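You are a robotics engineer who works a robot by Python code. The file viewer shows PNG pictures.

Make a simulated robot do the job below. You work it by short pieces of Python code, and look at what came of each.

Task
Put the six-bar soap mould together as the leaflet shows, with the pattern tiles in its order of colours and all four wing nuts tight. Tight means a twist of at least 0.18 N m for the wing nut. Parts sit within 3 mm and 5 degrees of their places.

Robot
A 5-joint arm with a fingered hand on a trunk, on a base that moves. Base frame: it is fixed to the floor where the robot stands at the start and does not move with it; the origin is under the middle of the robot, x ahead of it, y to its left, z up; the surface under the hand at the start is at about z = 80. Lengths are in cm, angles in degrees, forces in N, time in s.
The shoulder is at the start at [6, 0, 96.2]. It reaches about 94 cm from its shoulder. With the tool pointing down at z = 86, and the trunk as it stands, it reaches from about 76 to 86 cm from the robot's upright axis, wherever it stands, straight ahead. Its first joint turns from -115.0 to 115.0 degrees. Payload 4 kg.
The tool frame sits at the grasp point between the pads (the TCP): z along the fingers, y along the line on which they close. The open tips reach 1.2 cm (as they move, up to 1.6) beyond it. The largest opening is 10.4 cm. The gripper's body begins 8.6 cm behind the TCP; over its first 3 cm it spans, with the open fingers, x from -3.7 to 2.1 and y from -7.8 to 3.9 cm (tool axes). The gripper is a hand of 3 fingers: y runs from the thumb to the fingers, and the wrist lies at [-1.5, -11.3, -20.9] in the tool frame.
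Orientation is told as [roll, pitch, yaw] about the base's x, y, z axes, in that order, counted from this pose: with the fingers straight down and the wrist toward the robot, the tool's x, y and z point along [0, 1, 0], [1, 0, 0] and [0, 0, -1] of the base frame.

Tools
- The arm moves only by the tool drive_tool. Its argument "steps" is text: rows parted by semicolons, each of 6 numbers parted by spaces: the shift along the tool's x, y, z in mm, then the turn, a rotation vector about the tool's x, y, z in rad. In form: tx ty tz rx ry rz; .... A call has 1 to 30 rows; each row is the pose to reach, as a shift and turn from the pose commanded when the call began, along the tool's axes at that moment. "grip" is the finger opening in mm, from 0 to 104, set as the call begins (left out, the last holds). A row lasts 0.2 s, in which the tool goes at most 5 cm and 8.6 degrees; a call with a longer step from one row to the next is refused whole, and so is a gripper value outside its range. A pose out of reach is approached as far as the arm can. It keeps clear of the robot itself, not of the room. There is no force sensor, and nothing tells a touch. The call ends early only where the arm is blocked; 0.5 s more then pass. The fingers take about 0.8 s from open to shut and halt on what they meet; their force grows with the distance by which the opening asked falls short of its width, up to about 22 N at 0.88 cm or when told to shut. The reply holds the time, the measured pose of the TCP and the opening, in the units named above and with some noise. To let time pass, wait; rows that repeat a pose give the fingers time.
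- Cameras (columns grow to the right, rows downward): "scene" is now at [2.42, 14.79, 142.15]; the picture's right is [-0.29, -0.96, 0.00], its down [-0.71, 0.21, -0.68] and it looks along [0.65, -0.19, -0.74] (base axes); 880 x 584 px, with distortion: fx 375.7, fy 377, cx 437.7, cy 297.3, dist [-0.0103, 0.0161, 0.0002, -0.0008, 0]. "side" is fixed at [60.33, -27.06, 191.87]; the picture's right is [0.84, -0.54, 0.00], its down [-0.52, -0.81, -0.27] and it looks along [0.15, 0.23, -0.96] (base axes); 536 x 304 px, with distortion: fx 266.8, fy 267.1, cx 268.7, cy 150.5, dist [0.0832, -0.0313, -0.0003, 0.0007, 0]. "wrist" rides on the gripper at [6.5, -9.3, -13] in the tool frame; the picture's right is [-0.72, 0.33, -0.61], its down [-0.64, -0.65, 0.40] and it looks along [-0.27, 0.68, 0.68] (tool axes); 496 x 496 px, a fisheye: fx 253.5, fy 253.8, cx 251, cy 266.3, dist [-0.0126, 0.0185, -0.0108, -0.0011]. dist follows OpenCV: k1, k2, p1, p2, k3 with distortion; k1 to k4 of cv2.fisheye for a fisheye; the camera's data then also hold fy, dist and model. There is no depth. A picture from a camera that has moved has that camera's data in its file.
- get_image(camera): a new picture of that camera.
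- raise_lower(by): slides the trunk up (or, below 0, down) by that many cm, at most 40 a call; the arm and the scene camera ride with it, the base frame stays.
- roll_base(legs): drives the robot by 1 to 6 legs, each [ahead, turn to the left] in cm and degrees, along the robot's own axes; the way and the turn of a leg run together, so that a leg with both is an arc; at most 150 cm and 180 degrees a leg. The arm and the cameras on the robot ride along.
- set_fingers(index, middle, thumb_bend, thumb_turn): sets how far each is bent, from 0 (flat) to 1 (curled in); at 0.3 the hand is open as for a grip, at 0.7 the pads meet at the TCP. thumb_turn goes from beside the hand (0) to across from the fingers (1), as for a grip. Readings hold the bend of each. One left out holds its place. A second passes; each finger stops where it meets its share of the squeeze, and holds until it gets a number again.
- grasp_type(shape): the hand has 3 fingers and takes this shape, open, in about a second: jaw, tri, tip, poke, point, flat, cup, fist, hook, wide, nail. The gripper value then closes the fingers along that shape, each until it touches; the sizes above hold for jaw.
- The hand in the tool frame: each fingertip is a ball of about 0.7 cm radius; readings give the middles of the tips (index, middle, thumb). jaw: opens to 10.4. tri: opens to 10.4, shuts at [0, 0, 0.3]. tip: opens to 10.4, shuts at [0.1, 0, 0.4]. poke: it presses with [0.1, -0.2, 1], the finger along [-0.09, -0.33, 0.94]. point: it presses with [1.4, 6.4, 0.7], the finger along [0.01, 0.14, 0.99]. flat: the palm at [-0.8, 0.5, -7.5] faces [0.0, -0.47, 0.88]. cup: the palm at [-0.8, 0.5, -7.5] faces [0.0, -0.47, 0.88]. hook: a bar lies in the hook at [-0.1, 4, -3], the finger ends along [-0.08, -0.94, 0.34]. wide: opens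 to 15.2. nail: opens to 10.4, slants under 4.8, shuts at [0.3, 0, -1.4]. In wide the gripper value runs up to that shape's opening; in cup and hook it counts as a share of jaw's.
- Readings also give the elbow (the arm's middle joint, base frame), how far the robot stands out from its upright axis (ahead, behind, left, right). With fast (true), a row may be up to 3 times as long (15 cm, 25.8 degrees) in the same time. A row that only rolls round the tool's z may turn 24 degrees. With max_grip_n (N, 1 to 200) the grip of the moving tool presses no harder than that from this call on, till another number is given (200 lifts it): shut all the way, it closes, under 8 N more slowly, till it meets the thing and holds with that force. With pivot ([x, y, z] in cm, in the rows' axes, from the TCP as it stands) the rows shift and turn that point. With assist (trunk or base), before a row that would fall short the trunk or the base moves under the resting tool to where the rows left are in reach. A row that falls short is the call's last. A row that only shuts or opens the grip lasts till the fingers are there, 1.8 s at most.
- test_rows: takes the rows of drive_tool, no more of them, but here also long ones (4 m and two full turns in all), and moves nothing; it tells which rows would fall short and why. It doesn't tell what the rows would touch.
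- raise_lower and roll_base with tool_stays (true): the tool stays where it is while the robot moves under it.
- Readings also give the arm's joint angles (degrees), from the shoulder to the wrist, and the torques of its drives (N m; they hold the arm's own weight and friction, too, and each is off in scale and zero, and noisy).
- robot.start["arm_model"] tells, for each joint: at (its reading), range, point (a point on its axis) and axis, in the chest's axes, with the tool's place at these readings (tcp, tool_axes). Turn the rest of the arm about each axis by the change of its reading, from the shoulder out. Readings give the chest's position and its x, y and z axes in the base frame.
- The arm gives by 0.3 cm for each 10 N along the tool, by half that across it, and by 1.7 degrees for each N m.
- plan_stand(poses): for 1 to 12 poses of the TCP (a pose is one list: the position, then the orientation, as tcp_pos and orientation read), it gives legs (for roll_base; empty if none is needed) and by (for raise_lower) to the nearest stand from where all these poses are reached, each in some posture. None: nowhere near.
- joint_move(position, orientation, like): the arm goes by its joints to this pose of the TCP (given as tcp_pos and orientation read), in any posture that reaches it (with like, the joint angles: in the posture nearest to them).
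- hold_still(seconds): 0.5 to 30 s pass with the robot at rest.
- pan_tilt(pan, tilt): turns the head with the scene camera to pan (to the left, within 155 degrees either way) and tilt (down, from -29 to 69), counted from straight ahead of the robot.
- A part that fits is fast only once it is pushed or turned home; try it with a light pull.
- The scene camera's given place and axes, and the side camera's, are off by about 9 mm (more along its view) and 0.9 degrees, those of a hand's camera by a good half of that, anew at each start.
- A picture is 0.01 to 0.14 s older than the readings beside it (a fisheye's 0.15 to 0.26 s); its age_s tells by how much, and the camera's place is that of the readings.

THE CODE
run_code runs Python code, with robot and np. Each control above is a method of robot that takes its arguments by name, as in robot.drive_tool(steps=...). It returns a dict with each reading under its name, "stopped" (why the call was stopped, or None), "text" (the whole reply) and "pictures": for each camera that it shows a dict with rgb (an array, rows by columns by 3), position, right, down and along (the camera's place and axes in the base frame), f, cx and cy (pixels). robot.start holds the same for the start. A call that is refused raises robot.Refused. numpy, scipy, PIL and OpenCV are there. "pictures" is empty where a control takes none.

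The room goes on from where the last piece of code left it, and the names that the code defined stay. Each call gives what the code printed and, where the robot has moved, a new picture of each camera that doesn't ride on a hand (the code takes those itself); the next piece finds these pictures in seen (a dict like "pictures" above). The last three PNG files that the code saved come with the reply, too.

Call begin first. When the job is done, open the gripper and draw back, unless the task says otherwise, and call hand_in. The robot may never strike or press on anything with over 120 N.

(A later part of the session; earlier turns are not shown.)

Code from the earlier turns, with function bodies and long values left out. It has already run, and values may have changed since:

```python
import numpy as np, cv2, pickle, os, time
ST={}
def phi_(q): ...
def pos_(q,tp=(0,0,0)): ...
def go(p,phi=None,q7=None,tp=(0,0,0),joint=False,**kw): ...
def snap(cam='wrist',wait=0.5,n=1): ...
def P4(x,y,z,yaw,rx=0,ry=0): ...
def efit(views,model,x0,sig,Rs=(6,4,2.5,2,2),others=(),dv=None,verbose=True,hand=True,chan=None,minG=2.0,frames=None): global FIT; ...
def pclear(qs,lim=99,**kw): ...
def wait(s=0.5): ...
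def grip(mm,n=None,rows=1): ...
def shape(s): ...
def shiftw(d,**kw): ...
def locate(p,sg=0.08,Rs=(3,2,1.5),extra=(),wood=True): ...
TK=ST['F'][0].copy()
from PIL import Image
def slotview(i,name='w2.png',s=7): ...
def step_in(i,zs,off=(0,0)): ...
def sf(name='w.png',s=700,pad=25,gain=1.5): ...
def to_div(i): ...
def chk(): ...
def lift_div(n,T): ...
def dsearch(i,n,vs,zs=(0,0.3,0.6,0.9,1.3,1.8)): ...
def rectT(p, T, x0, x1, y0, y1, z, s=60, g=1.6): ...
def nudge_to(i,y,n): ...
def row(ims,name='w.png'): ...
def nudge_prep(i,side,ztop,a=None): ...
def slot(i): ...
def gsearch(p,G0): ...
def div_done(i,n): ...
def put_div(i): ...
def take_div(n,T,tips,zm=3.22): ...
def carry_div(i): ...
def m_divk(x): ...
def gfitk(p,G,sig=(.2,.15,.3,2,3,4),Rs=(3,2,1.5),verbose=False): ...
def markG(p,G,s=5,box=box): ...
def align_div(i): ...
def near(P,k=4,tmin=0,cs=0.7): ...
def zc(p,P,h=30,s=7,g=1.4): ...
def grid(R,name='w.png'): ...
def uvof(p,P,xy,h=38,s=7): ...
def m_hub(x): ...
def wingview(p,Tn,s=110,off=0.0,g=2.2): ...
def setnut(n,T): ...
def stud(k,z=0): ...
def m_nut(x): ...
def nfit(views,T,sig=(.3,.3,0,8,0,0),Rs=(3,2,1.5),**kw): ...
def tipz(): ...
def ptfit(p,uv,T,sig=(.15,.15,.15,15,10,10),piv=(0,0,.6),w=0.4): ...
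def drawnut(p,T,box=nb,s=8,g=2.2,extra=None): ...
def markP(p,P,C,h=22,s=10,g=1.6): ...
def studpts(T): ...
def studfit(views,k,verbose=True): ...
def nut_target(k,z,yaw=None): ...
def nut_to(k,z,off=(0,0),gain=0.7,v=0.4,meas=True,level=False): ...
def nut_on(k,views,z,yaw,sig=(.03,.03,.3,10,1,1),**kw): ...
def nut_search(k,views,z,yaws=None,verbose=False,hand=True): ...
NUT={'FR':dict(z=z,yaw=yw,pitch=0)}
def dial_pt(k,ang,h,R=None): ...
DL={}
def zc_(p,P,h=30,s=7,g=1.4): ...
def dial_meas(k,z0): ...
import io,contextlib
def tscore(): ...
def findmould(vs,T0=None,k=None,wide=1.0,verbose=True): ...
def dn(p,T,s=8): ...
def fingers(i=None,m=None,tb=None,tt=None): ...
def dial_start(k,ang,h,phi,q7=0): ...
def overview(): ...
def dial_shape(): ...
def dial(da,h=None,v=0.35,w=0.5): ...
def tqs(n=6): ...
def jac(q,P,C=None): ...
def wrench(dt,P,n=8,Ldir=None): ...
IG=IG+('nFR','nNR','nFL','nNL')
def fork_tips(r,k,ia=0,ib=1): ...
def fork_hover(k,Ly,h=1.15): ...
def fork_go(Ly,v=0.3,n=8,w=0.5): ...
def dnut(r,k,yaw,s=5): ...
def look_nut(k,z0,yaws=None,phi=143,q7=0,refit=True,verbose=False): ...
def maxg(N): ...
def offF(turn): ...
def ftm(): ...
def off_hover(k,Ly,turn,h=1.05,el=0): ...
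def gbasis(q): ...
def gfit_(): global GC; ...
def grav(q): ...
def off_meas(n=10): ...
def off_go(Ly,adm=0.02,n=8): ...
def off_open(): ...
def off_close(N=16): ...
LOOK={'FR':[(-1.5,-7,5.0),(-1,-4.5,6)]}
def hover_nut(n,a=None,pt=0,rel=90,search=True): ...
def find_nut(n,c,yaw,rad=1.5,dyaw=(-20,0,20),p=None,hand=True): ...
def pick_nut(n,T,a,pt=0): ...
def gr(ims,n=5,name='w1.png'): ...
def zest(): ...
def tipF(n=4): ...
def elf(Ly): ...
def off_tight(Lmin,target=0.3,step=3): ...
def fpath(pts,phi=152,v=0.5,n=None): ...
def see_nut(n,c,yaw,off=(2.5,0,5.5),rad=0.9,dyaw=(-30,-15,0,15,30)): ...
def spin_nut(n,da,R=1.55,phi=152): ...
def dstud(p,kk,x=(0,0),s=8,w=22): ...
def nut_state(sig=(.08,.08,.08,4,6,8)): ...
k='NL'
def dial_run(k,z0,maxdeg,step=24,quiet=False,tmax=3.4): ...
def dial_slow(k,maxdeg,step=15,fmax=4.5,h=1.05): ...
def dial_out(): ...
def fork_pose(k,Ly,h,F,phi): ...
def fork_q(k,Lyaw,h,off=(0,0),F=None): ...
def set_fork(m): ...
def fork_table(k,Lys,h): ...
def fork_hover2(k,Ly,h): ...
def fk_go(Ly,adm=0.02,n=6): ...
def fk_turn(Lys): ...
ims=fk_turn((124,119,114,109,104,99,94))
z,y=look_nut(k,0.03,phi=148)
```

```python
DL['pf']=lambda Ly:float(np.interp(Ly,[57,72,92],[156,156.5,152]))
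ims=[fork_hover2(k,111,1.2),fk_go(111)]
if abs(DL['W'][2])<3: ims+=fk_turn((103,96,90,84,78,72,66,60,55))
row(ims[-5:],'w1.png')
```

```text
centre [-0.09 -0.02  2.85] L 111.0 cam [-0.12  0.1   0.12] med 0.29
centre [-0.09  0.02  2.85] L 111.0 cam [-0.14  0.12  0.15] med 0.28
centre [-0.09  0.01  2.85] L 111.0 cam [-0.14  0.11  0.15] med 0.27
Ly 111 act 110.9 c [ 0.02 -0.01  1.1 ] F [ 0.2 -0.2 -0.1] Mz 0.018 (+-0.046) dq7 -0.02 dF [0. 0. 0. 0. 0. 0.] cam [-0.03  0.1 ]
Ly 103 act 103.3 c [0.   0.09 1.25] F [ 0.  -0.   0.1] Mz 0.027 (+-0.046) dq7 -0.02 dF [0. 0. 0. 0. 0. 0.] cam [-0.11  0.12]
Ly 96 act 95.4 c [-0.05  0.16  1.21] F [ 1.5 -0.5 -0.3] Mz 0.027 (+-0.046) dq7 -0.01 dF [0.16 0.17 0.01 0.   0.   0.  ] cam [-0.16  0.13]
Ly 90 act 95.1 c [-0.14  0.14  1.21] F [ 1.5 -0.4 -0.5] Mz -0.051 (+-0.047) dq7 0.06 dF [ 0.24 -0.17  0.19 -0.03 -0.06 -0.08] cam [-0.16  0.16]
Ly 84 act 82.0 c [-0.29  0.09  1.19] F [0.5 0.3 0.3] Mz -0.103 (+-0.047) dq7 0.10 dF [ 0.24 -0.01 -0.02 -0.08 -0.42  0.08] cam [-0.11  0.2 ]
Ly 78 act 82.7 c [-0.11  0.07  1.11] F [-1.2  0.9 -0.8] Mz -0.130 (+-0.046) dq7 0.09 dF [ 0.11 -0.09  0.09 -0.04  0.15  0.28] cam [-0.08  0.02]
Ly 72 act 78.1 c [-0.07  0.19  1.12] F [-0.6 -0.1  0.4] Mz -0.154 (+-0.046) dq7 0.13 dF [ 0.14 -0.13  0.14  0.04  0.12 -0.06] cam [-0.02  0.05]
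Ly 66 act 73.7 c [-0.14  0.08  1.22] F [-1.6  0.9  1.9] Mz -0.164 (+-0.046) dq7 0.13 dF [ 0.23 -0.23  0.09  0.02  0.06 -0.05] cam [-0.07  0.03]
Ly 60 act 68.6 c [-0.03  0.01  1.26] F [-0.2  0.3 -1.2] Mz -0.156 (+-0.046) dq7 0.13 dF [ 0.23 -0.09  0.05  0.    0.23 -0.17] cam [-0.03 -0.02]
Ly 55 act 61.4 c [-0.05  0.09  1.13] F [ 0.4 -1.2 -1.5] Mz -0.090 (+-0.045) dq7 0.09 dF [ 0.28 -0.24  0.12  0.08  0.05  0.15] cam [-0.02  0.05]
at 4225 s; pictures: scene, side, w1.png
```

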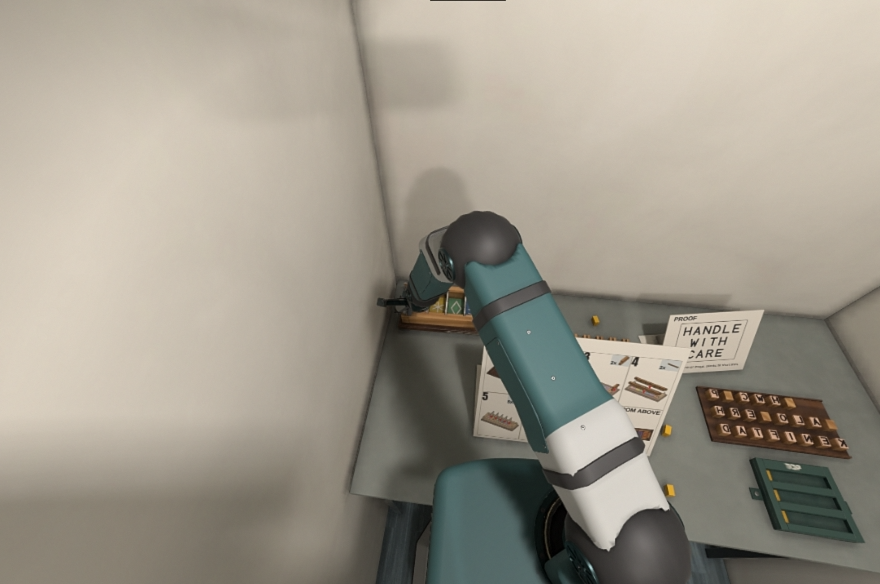

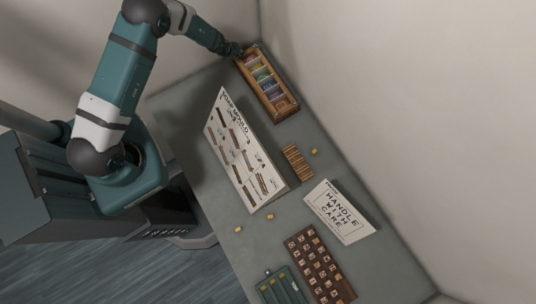

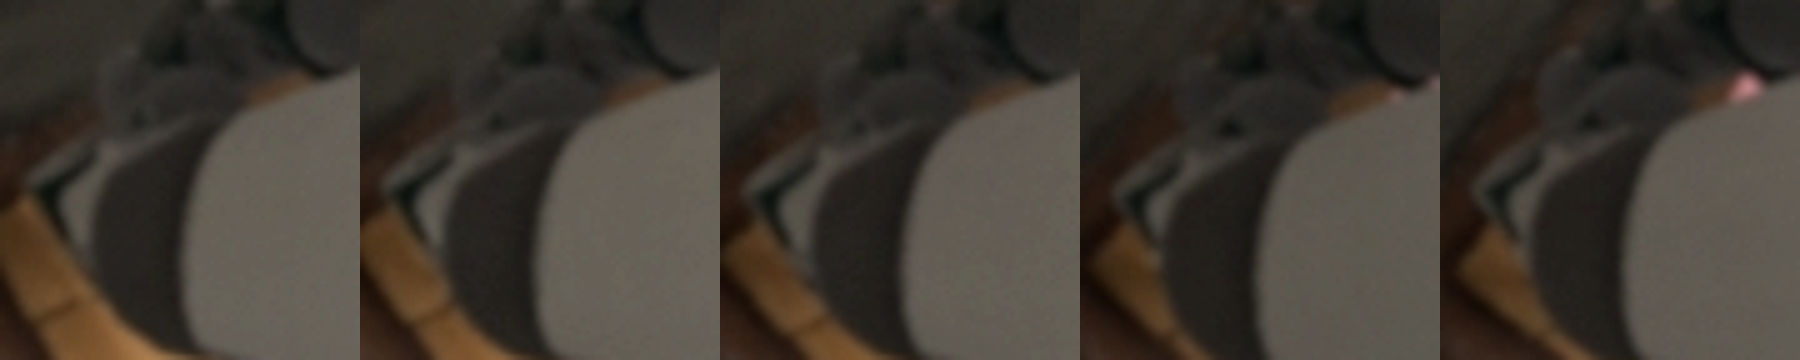

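```python
fk_go(DL['Ly']+20,n=2); shiftw([0,0,3.8],v=0.8,ign=IG)
go(stud(k)[:3,3]+[-1,-5,8.5],152,0,TK,v=1.5)
z,y=look_nut(k,0.03,phi=148); a=Image.open('w2.png').copy(); a.save('w1.png')
go([86,35,97],150,0,TK,v=2); grip(104,200,rows=2); shape('point'); wait(2); print(ST['F'].ravel())
k='FL'; LOOK['FL']=[(-6,-7,6.5),(-5,-5,7.5)]
z,y=look_nut(k,0.45,yaws=[100,113,126],phi=148); print(ST['F'].ravel())
```

```text
Ly 75 act 73.5 c [-0.07  0.05  1.02] F [-0.3 -0.5  0.9] Mz 0.089 (+-0.060) dq7 -0.08 dF [ 0.12  0.07  0.05  0.03 -0.1   0.07] cam [-0.07  0.05]
mould moved [-0.04 -0.02 -0.05] now [91.53 27.03 -0.02] score 317 med 0.21
nut z 0.036 yaw 33.5 (to mould 33.5)
[ 1.47  6.22  0.01 -1.02 -0.67 -5.77  1.82  3.15 -2.7 ]
mould moved [-0.02 -0.01  0.03] now [91.51 27.02  0.01] score 272 med 0.29
nut z 0.424 yaw 112.6 (to mould 112.6)
[ 1.47  6.22  0.01 -1.02 -0.67 -5.77  1.82  3.15 -2.7 ]
at 4246 s; pictures: scene, side, w1.png, w2.png
```

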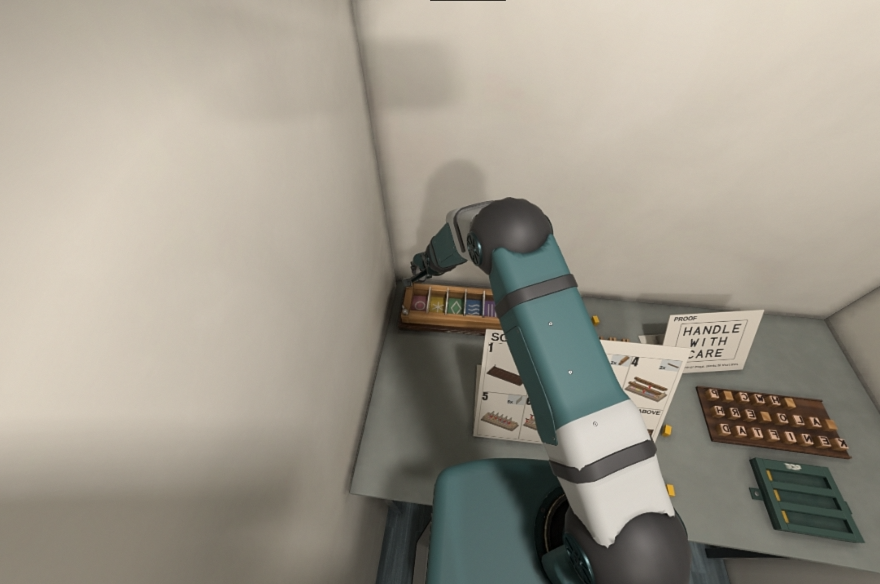

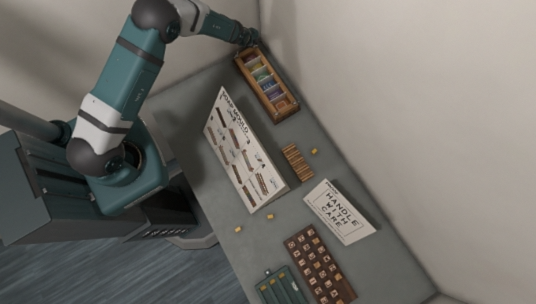

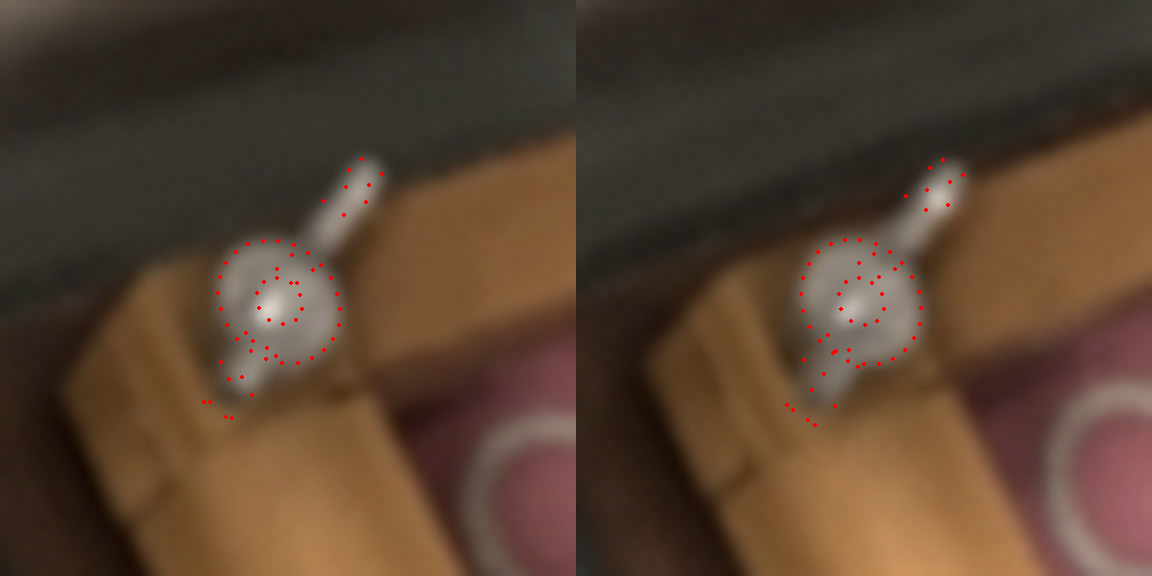

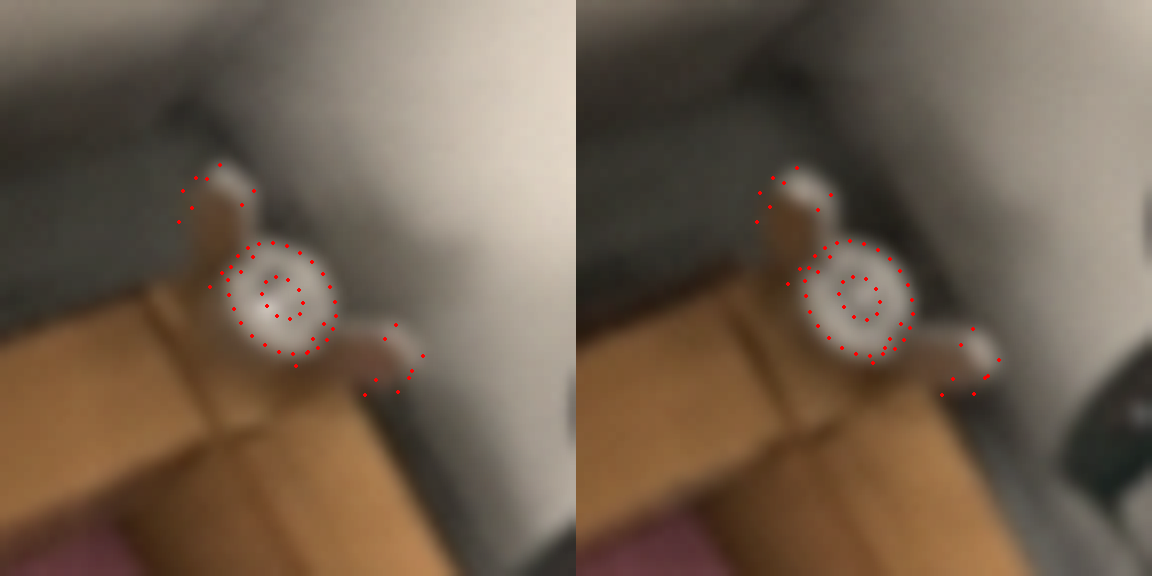

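```python
tp=ST['F'][0].copy(); DL['am']=315
go(stud(k)[:3,3]+[-1,-2,7],155,0,tp,v=1.5)
dial_start(k,113+180+62,0.43+1.05,155); print(DL['F0'],DL['t0'])
DL['dcs']=[]
for i in range(2):
    p=snap(n=2); r=locate(p,sg=0.12); DL['dcs'].append(r['position']-p['position'])
print(DL['dcs'],np.median(np.abs(FIT['es'][0])))
ims=dial_run(k,0.43,360); gr(ims)
```

```text
bias [ 0.02 -0.05 -0.03]
[1.47 6.22 0.01] [  0.42 -24.89  -6.6   -0.32   0.18]
[array([ 0.06 , -0.009, -0.077]), array([ 0.062, -0.006, -0.086])] 0.4011796409032819
ang 331 lagang 4 R 1.44 h 1.34 dF [0. 0. 0.] dtq [-0.2 -0.8 -0.3 -0. ] cam [ 0.04  0.01 -0.03] med 0.42
ang 307 lagang 2 R 1.81 h 1.50 dF [-0.23  0.05  0.01] dtq [-0.6  1.1  1.3  0.4] cam [-0.04  0.01 -0.06] med 0.43
   nut z 0.425 yaw 102.9 (finger lead 26)
ang 283 lagang 0 R 1.61 h 1.48 dF [-0.16 -0.01 -0.09] dtq [-0.8  0.9  0.5  0.4] cam [-0.03  0.    0.05] med 0.43
ang 259 lagang -6 R 1.78 h 1.35 dF [-0.12 -0.11  0.06] dtq [-1.1  0.7  0.6  0.1] cam [-0.08  0.04  0.07] med 0.44
ang 235 lagang 6 R 1.58 h 1.49 dF [-0.2   0.08  0.01] dtq [-1.9  0.5  0.   0.2] cam [-0.03  0.01  0.07] med 0.39
ang 211 lagang 16 R 1.54 h 1.49 dF [-0.2   0.08  0.01] dtq [-3.4  0.9  0.6  0.2] cam [-0.06  0.03  0.06] med 0.35
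STOP [-3.4  0.9  0.6  0.2 -0.1]
at 4260 s; pictures: scene, side, w1.png
```

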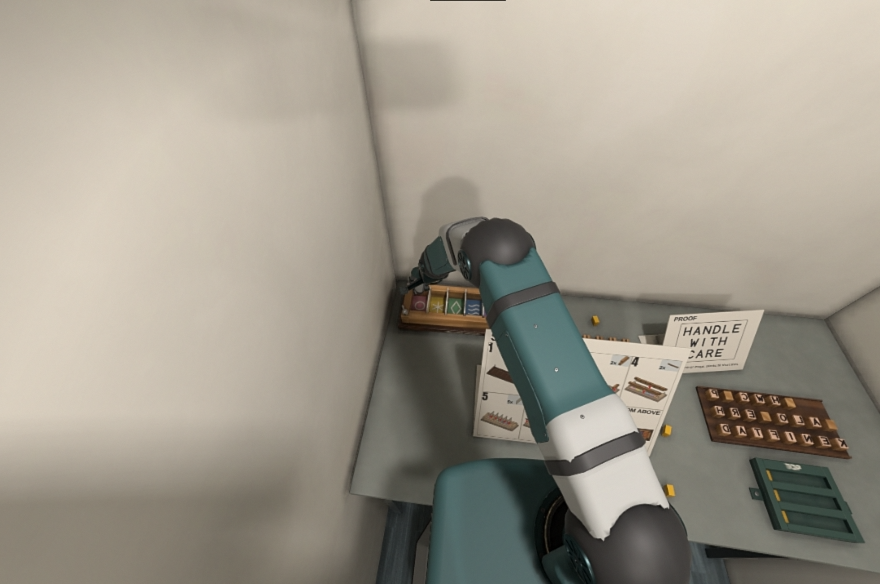

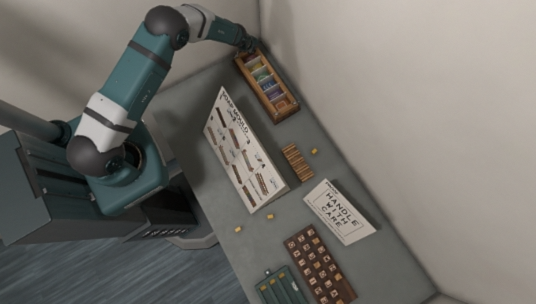

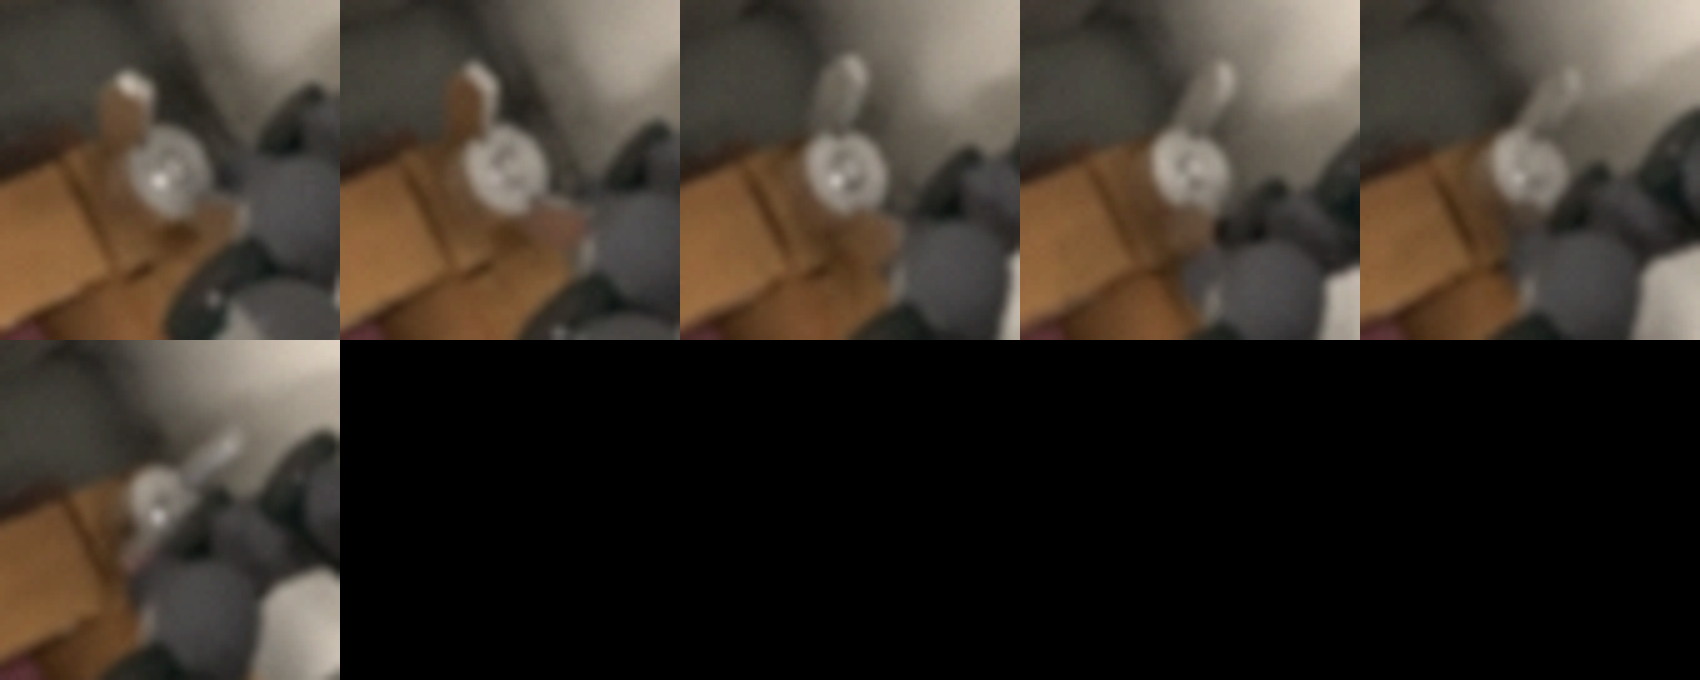

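```python
DL['t0'][0]=0.05
ims=dial_run(k,0.4,480,tmax=4.2); print(DL['ang'],DL['stop']); gr(ims[-10:])
```

```text
ang 187 lagang 5 R 1.78 h 1.43 dF [ 0.11 -0.15  0.11] dtq [-1.3 -1.8 -1.5 -0.6] cam [-0.05  0.02  0.12] med 0.41
ang 163 lagang 18 R 1.43 h 1.41 dF [-0.21 -0.14  0.12] dtq [-0.9 -1.8 -2.5 -1.3] cam [-0.03  0.04  0.06] med 0.42
ang 139 lagang -18 R 1.52 h 1.52 dF [-0.04  0.37 -0.11] dtq [ 1.1 -0.6  0.4 -0.1] cam [-0.13  0.    0.08] med 0.39
ang 115 lagang 9 R 1.51 h 1.41 dF [-0.05  0.08 -0.02] dtq [0.5 0.1 0.2 0. ] cam [-0.12  0.05  0.12] med 0.39
ang 91 lagang 4 R 1.27 h 1.54 dF [-0.19  0.15 -0.24] dtq [ 1.9 -0.6 -0.9 -0.5] cam [-0.06 -0.01  0.08] med 0.40
ang 67 lagang 12 R 1.35 h 1.11 dF [-0.09  0.05  0.  ] dtq [ 2.4 -0.1 -0.7 -0.1] cam [-0.07 -0.02  0.06] med 0.36
ang 43 lagang -0 R 1.40 h 1.15 dF [-0.17  0.05  0.04] dtq [ 2.  -1.4 -0.4 -0.2] cam [-0.01 -0.06  0.01] med 0.40
ang 19 lagang 7 R 1.61 h 1.35 dF [-0.04  0.19 -0.01] dtq [1.9 0.3 0.4 0.1] cam [-0.06  0.04 -0.04] med 0.39
ang -5 lagang -3 R 1.62 h 1.35 dF [-0.17  0.16 -0.09] dtq [0.8 0.7 0.9 0.4] cam [-0.05 -0.02  0.03] med 0.39
ang -29 lagang -4 R 1.42 h 1.27 dF [-0.1   0.01  0.  ] dtq [0.8 0.4 0.8 0.4] cam [-0.07  0.01  0.03] med 0.39
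ang -53 lagang -0 R 1.62 h 1.31 dF [-0.17  0.08  0.02] dtq [-0.1  0.8  0.4  0.4] cam [-0.03  0.06  0.05] med 0.43
   nut z 0.307 yaw 95.4 (finger lead 31)
ang -77 lagang -3 R 1.71 h 1.41 dF [-0.17  0.    0.03] dtq [-0.3  0.9  0.6  0.4] cam [-0.11  0.02  0.06] med 0.42
ang -101 lagang 4 R 1.64 h 1.44 dF [-0.17  0.    0.03] dtq [-0.6  0.1  0.8  0.2] cam [-0.07  0.04  0.15] med 0.41
ang -125 lagang 5 R 1.57 h 1.39 dF [-0.09  0.03  0.03] dtq [-1.3  1.   1.2  0.2] cam [-0.11  0.06  0.08] med 0.42
ang -149 lagang 4 R 1.71 h 1.49 dF [-0.13 -0.11 -0.09] dtq [-1.4  0.5  0.3  0.1] cam [-0.17  0.07  0.13] med 0.38
ang -173 lagang 8 R 1.50 h 1.15 dF [-0.1  -0.01  0.1 ] dtq [-1.8 -0.7 -0.8 -0.4] cam [-0.1   0.03  0.04] med 0.44
ang -197 lagang -2 R 1.42 h 1.38 dF [ 0.01  0.21 -0.1 ] dtq [-0.6 -0.8 -0.8 -0.5] cam [-0.08 -0.03  0.11] med 0.39
ang -221 lagang 22 R 1.42 h 1.36 dF [-0.19 -0.13  0.01] dtq [-0.7 -0.8 -1.5 -0.7] cam [-0.13 -0.01  0.15] med 0.40
ang -245 lagang -12 R 1.63 h 1.17 dF [-0.04  0.35 -0.05] dtq [ 0.6 -0.7 -0.  -0.2] cam [-0.15  0.02  0.11] med 0.38
ang -269 lagang 4 R 1.36 h 1.26 dF [-0.08  0.11  0.02] dtq [ 1.6 -0.7 -0.1 -0.2] cam [-0.07 -0.01  0.1 ] med 0.37
-269 False
at 4292 s; pictures: scene, side, w1.png
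```

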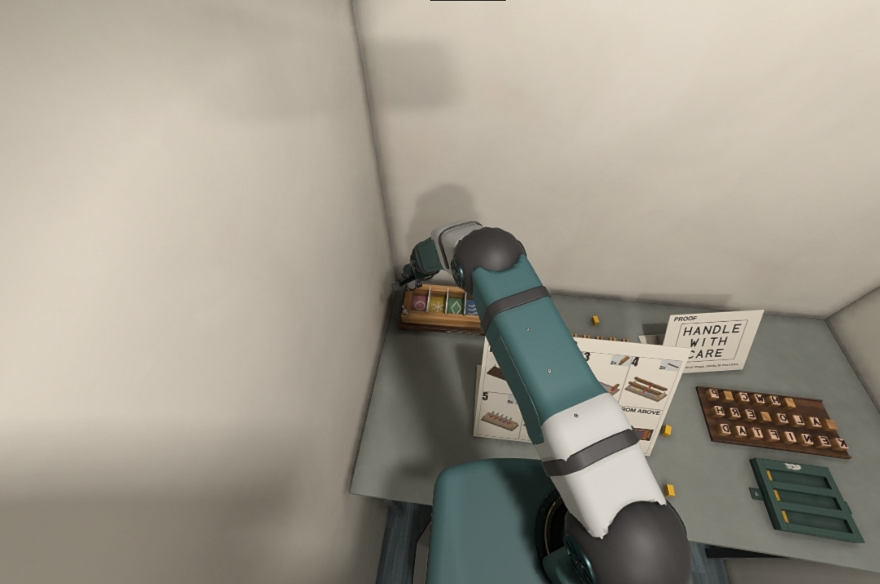

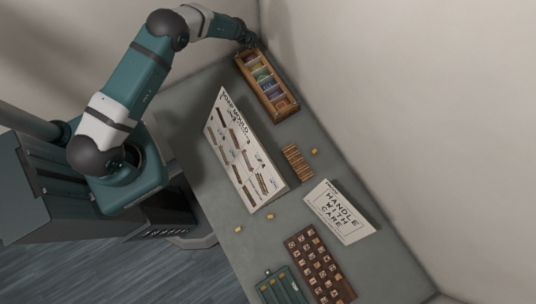

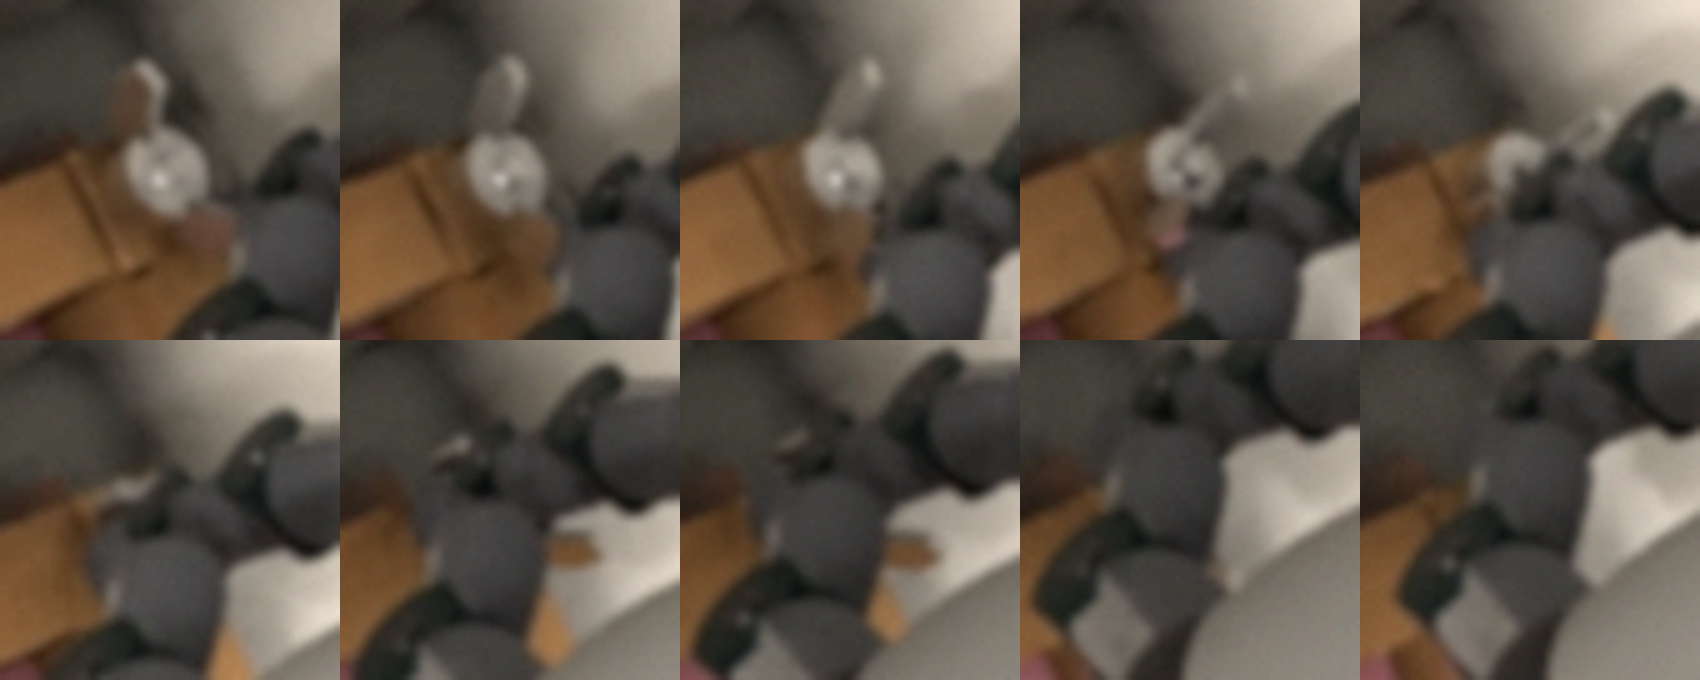

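```python
ims=dial_run(k,0.27,768,tmax=4.2,quiet=True); print(DL['ang'],DL['stop']); print('\n'.join(DL['log'][-4:]))
if not DL['stop']:
    def dial_slow(k,maxdeg,step=15,fmax=4.5,h=1.05):
        a0=DL['ang']; ims=[]
        while a0-DL['ang']<maxdeg:
            with contextlib.redirect_stdout(io.StringIO()) as f: ims.append(dial(step,h=h))
            al=DL['al']; DL['al']=min(al,12); F=tipF(3); s=f.getvalue().strip(); print(s[:s.index('dF')],s[s.index('cam'):],'F',F.round(1))
            if F[0]>fmax or al>36 or DL['R']>1.95 or np.hypot(*F[:2])>fmax+1.0: DL['stop']=True; break
        else: DL['stop']=False
        return ims
    ims+=dial_slow(k,260,fmax=4.6,h=1.15); print(DL['ang'],DL['stop'])
gr(ims[-10:])
```

```text
nut z 0.239 yaw 97.2 (finger lead 29)
   nut z 0.139 yaw 97.3 (finger lead 29)
-1037 False
ang -965 lagang 5 R 1.51 h 0.99 dF [ 0.02  0.24 -0.07] dtq [ 1.9 -1.9 -1.4 -0.8] cam [-0.1   0.01  0.1 ] med 0.39
ang -989 lagang 18 R 1.42 h 1.13 dF [-0.05 -0.06 -0.07] dtq [ 1.8 -0.1 -0.6 -0.6] cam [-0.07  0.04  0.11] med 0.35
ang -1013 lagang 4 R 1.54 h 1.01 dF [-0.05  0.13 -0.09] dtq [ 2.3 -1.7 -1.6 -0.6] cam [-0.09  0.04  0.07] med 0.35
ang -1037 lagang 4 R 1.42 h 1.00 dF [-0.08  0.05 -0.11] dtq [ 2.1 -0.9 -0.5 -0.2] cam [0.01 0.08 0.09] med 0.28
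ang -1052 lagang 1 R 1.61 h 0.98  cam [-0.01  0.03  0.01] med 0.31 F [ 2.9 -1.3  1.2]
ang -1067 lagang 2 R 1.50 h 0.88  cam [-0.02  0.04 -0.  ] med 0.29 F [ 3.7 -0.6  0.6]
ang -1082 lagang 5 R 1.47 h 0.93  cam [0.02 0.03 0.03] med 0.32 F [ 3.6 -0.4  0.9]
ang -1097 lagang 3 R 1.58 h 1.01  cam [0.   0.02 0.  ] med 0.29 F [ 3.3 -0.5  0.1]
ang -1112 lagang 2 R 1.77 h 1.19  cam [-0.07  0.07  0.06] med 0.34 F [ 2.5 -0.8  0.1]
ang -1127 lagang -2 R 1.68 h 1.20  cam [-0.01  0.1   0.1 ] med 0.35 F [ 3.6 -0.3  0.7]
ang -1142 lagang 5 R 1.76 h 1.12  cam [-0.06  0.06  0.05] med 0.31 F [ 2.9 -0.7 -0.7]
ang -1157 lagang 13 R 1.63 h 1.16  cam [-0.03  0.06  0.11] med 0.35 F [ 4.1 -0.8 -1.5]
ang -1172 lagang 12 R 1.71 h 1.22  cam [-0.01  0.01  0.09] med 0.39 F [ 4.9  0.5 -0.8]
-1172 True
at 4364 s; pictures: scene, side, w1.png
```

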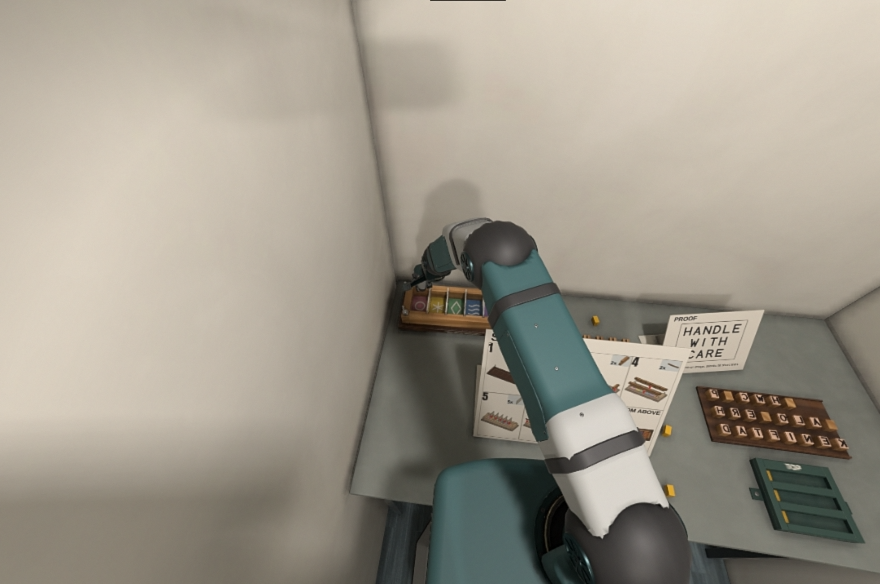

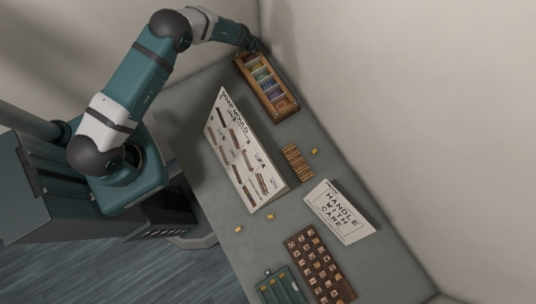

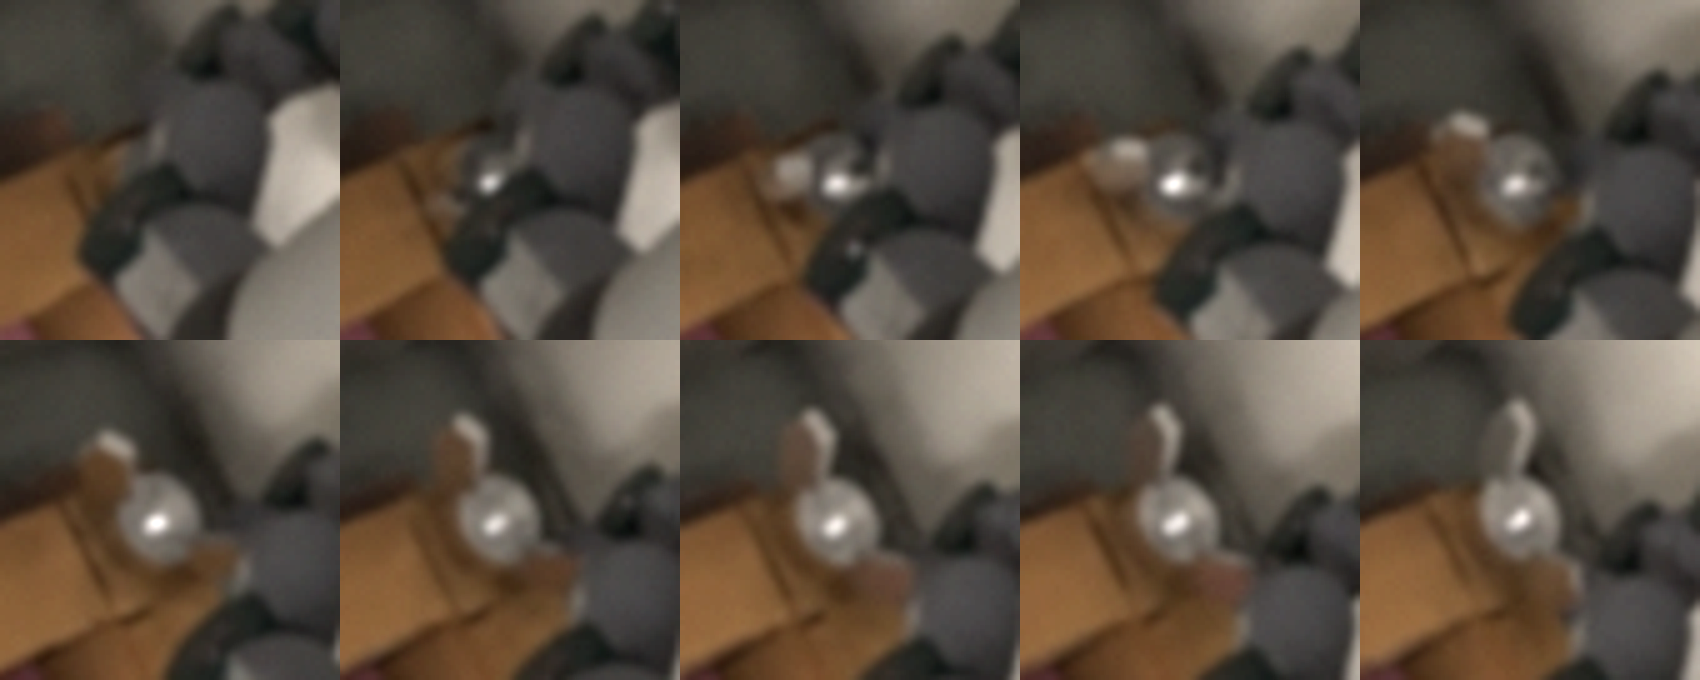

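```python
dial_out()
go(stud(k)[:3,3]+[-1,-2,8],152,0,ST['F'][0].copy(),v=1.5)
z,y=look_nut(k,0.03,phi=148)
set_fork(0.37)
for phi in (152,158,164):
    DL['pf']=lambda Ly:phi; fork_table(k,(y+46,y+25,y+5,y-15),1.25)
```

```text
mould moved [-0.07  0.06  0.3 ] now [91.44 27.08  0.31] score 270 med 0.30
nut z 0.094 yaw 80.5 (to mould 80.2)
fork [ 1.38  6.29 -0.03 -1.12  5.01  0.32  1.82  3.15 -2.7 ] [0.29, 0.37, 1.0, 0.61] dist 2.83 beta 63
126.48009342563044 [-27.  72.  70.  11. -42.] phi 152 dz -0.79 {'left': 3.17, 'studs': 0.25, 'endB': 0.01, 'longA': 0.0}
105.48009342563044 [-27.  71.  71.   9. -18.] phi 152 dz -0.25 {'left': 3.37, 'studs': 0.29, 'endB': 0.48, 'longA': 0.29}
85.48009342563044 [-27.  71.  73.   8.   4.] phi 152 dz 0.23 {'studs': 0.37, 'pink': 3.31, 'endB': 0.67, 'longA': 0.28}
65.48009342563044 [-28.  71.  74.   7.  26.] phi 152 dz 0.61 {'left': 2.18, 'studs': 0.24, 'pink': 3.04, 'endB': 0.23, 'longA': 0.1}
126.48009342563044 [-27.  74.  62.  22. -40.] phi 158 dz -0.71 {'left': 3.01, 'studs': 0.26, 'endB': 0.05, 'longA': 0.04}
105.48009342563044 [-27.  73.  64.  21. -18.] phi 158 dz -0.30 {'left': 3.21, 'studs': 0.28, 'endB': 0.46, 'longA': 0.26}
85.48009342563044 [-27.  73.  66.  19.   4.] phi 158 dz 0.07 {'left': 3.23, 'studs': 0.35, 'pink': 3.39, 'endB': 0.73, 'longA': 0.36}
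65.48009342563044 [-28.  72.  67.  18.  26.] phi 158 dz 0.37 {'left': 1.31, 'studs': 0.26, 'pink': 3.16, 'endB': 0.33, 'longA': 0.22}
126.48009342563044 [-27.  78.  52.  35. -39.] phi 164 dz -0.64 {'left': 2.85, 'studs': 0.26, 'endB': 0.08, 'longA': 0.08}
105.48009342563044 [-27.  77.  55.  33. -17.] phi 164 dz -0.35 {'left': 3.04, 'studs': 0.26, 'endB': 0.44, 'longA': 0.24}
85.48009342563044 [-27.  76.  57.  31.   4.] phi 164 dz -0.08 {'left': 2.32, 'studs': 0.33, 'pink': 3.46, 'endB': 0.79, 'longA': 0.38}
65.48009342563044 [-28.  75.  59.  30.  25.] phi 164 dz 0.13 {'left': 0.37, 'studs': 0.27, 'pink': 3.28, 'endB': 0.44, 'longA': 0.34}
at 4378 s; pictures: scene, side, w2.png
```

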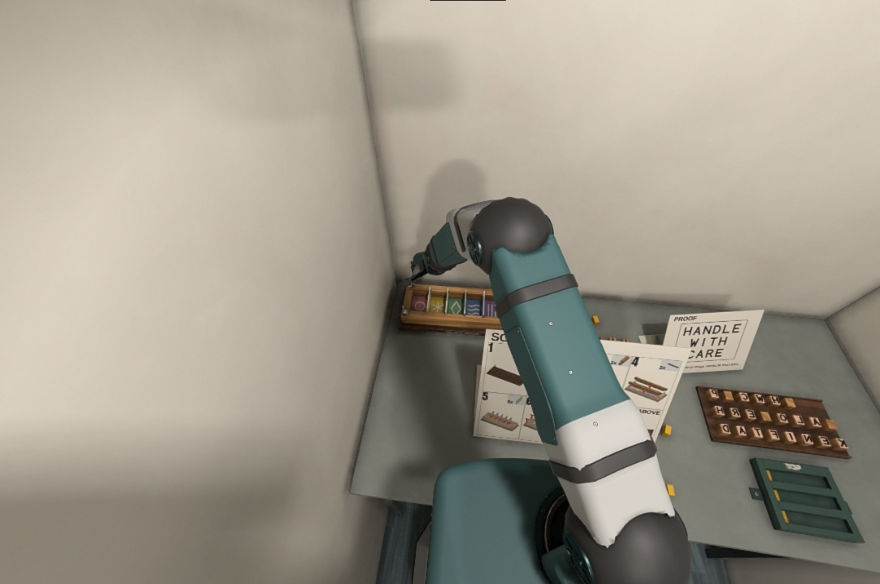

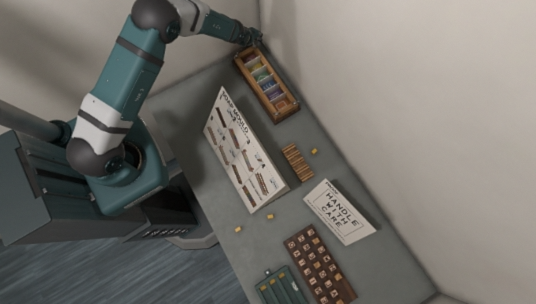

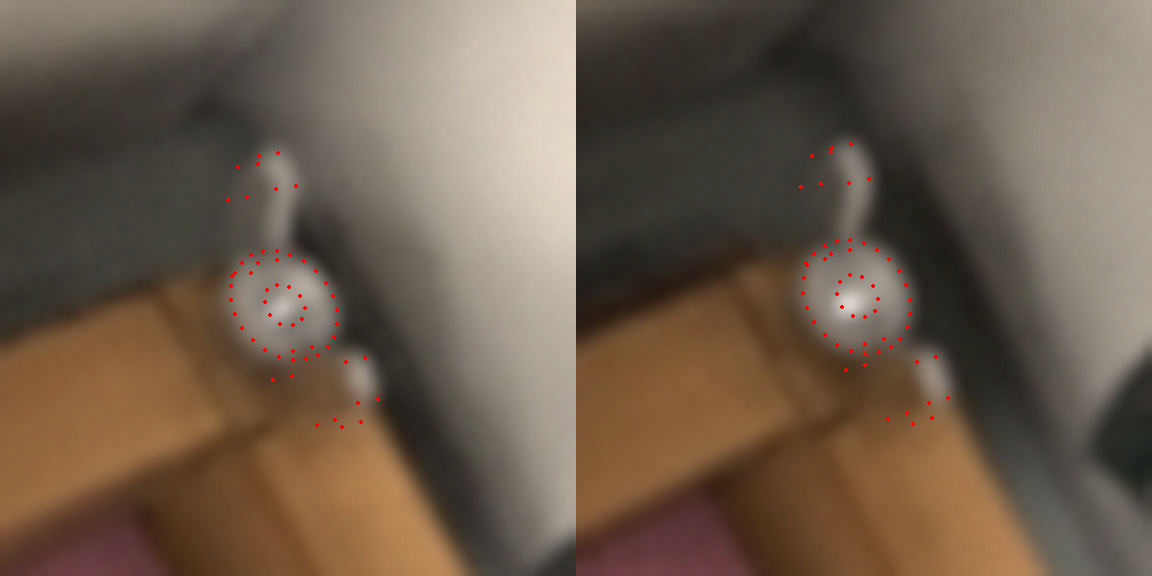

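```python
set_fork(0.33); DL['pf']=lambda Ly:float(np.interp(Ly,[82,100,128],[160,162,164]))
fork_table(k,(129,115,100,82),1.28)
ims=[fork_hover2(k,129,1.28),fk_go(129)]
if abs(DL['W'][2])<3: ims+=fk_turn((121,114,108,102,96,90,85,81))
row(ims[:1]+ims[-4:],'w1.png')
```

```text
fork [ 1.38  6.29 -0.03 -1.04  5.49  0.42  1.82  3.15 -2.7 ] [0.29, 0.33, 1.0, 0.62] dist 2.59 beta 72
129 [-27.  77.  53.  34. -34.] phi 164 dz -0.28 {'left': 3.05, 'studs': 0.16, 'endB': 0.29, 'longA': 0.29}
115 [-27.  75.  57.  31. -19.] phi 163 dz -0.10 {'left': 3.2, 'studs': 0.19, 'endB': 0.46, 'longA': 0.38}
100 [-27.  74.  61.  27.  -3.] phi 162 dz 0.12 {'studs': 0.23, 'pink': 3.48, 'endB': 0.72, 'longA': 0.37}
82 [-27.  73.  65.  22.  16.] phi 160 dz 0.41 {'left': 1.88, 'studs': 0.22, 'pink': 3.24, 'endB': 0.55, 'longA': 0.22}
centre [-0.05 -0.    2.92] L 129.1 cam [-0.05 -0.01  0.04] med 0.36
centre [-0.05 -0.01  2.93] L 129.1 cam [-0.04 -0.01  0.05] med 0.36
centre [-0.05 -0.    2.93] L 129.1 cam [-0.05 -0.01  0.05] med 0.39
Ly 129 act 129.1 c [-0.15 -0.03  1.19] F [ 0.2 -0.1 -0.6] Mz 0.007 (+-0.035) dq7 -0.01 dF [0. 0. 0. 0. 0. 0.] cam [-0.09  0.04]
Ly 121 act 121.3 c [-0.05 -0.02  1.24] F [ 0.3 -0.3 -0.7] Mz -0.023 (+-0.036) dq7 0.02 dF [0. 0. 0. 0. 0. 0.] cam [0.01 0.05]
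Ly 114 act 110.3 c [-0.02 -0.36  1.15] F [ 0.1  0.3 -1.5] Mz -0.014 (+-0.036) dq7 0.01 dF [ 0.03 -0.03  0.02 -0.48 -0.39  0.29] cam [0.02 0.01]
Ly 108 act 128.9 c [-0.06  0.07  1.32] F [ 1.1  1.  -1.9] Mz -0.030 (+-0.037) dq7 0.04 dF [ 0.16 -0.19  0.19  0.34  0.62 -0.26] cam [-0.01  0.12]
Ly 102 act 118.8 c [-0.03 -0.06  1.24] F [ 0.9  1.6 -2.2] Mz -0.040 (+-0.038) dq7 0.04 dF [ 0.08 -0.15  0.16  0.25  0.5  -0.26] cam [ 0.01 -0.07]
Ly 96 act 101.0 c [-0.16 -0.44  1.22] F [ 0.2  1.3 -1.2] Mz -0.145 (+-0.042) dq7 0.13 dF [ 0.06 -0.27  0.07 -0.54 -0.17  0.19] cam [0.04 0.  ]
Ly 90 act 116.0 c [-0.05 -0.13  1.48] F [ 2.4  3.2 -5.8] Mz 0.022 (+-0.039) dq7 -0.02 dF [ 0.05 -0.45  0.08  0.28  0.63 -0.18] cam [ 0.03 -0.01]
Ly 85 act 111.5 c [-0.02 -0.25  1.45] F [ 1.4  3.3 -7.1] Mz 0.029 (+-0.041) dq7 -0.06 dF [ 0.05 -0.45  0.08  0.19  0.68 -0.08] cam [-0.08 -0.05]
STOP
at 4436 s; pictures: scene, side, w1.png
```

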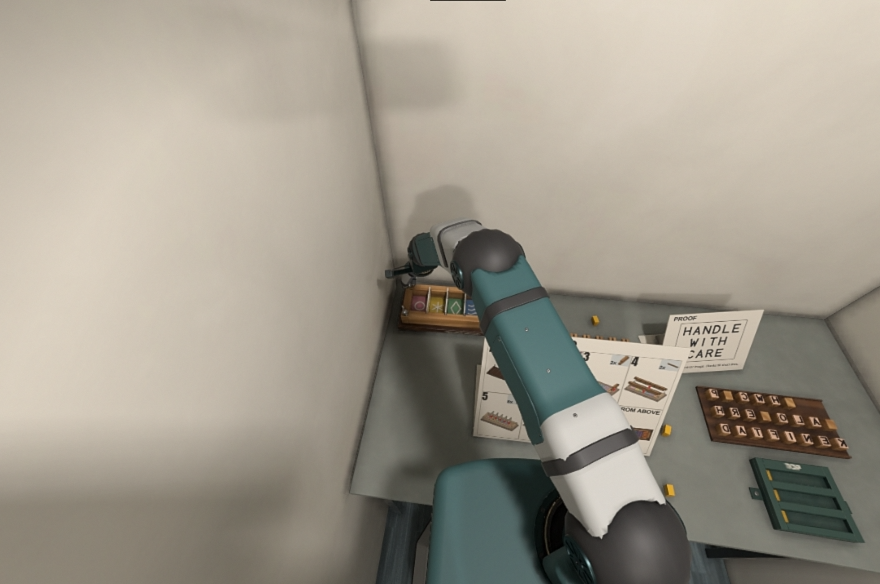

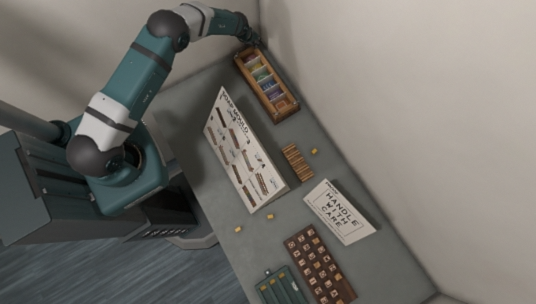

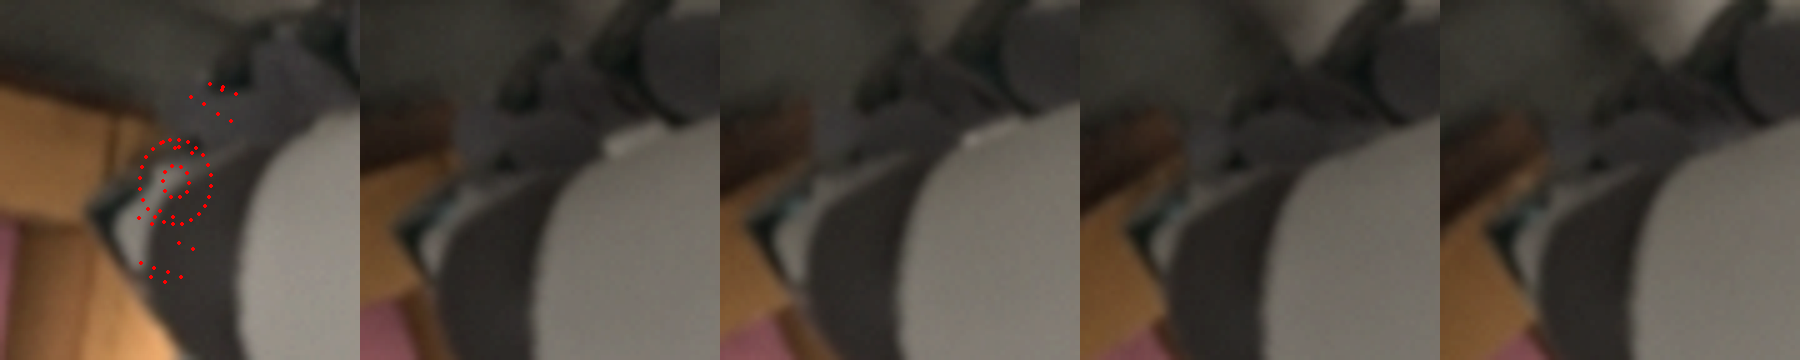

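```python
DL['dh']+=0.2; fk_go(108,adm=0,n=2); shiftw([0,0,3.8],v=0.8,ign=IG)
go(stud(k)[:3,3]+[-5,-5,8.5],152,0,TK,v=1.5)
z,y=look_nut(k,0.03,phi=148); print(ST['F'].ravel())
```

```text
Ly 108 act 119.2 c [-0.   -0.16  1.36] F [-1.1  2.  -3.6] Mz -0.016 (+-0.054) dq7 -0.03 dF [-0.05 -0.03  0.06  0.47  0.62  0.09] cam [-0.03 -0.05]
mould moved [ 0.06  0.01 -0.09] now [91.5  27.09  0.23] score 274 med 0.28
nut z 0.073 yaw 68.6 (to mould 68.4)
[ 1.33  6.26  0.03 -0.51  6.11  0.49  1.76  3.04 -2.72]
at 4447 s; pictures: scene, side, w2.png
```

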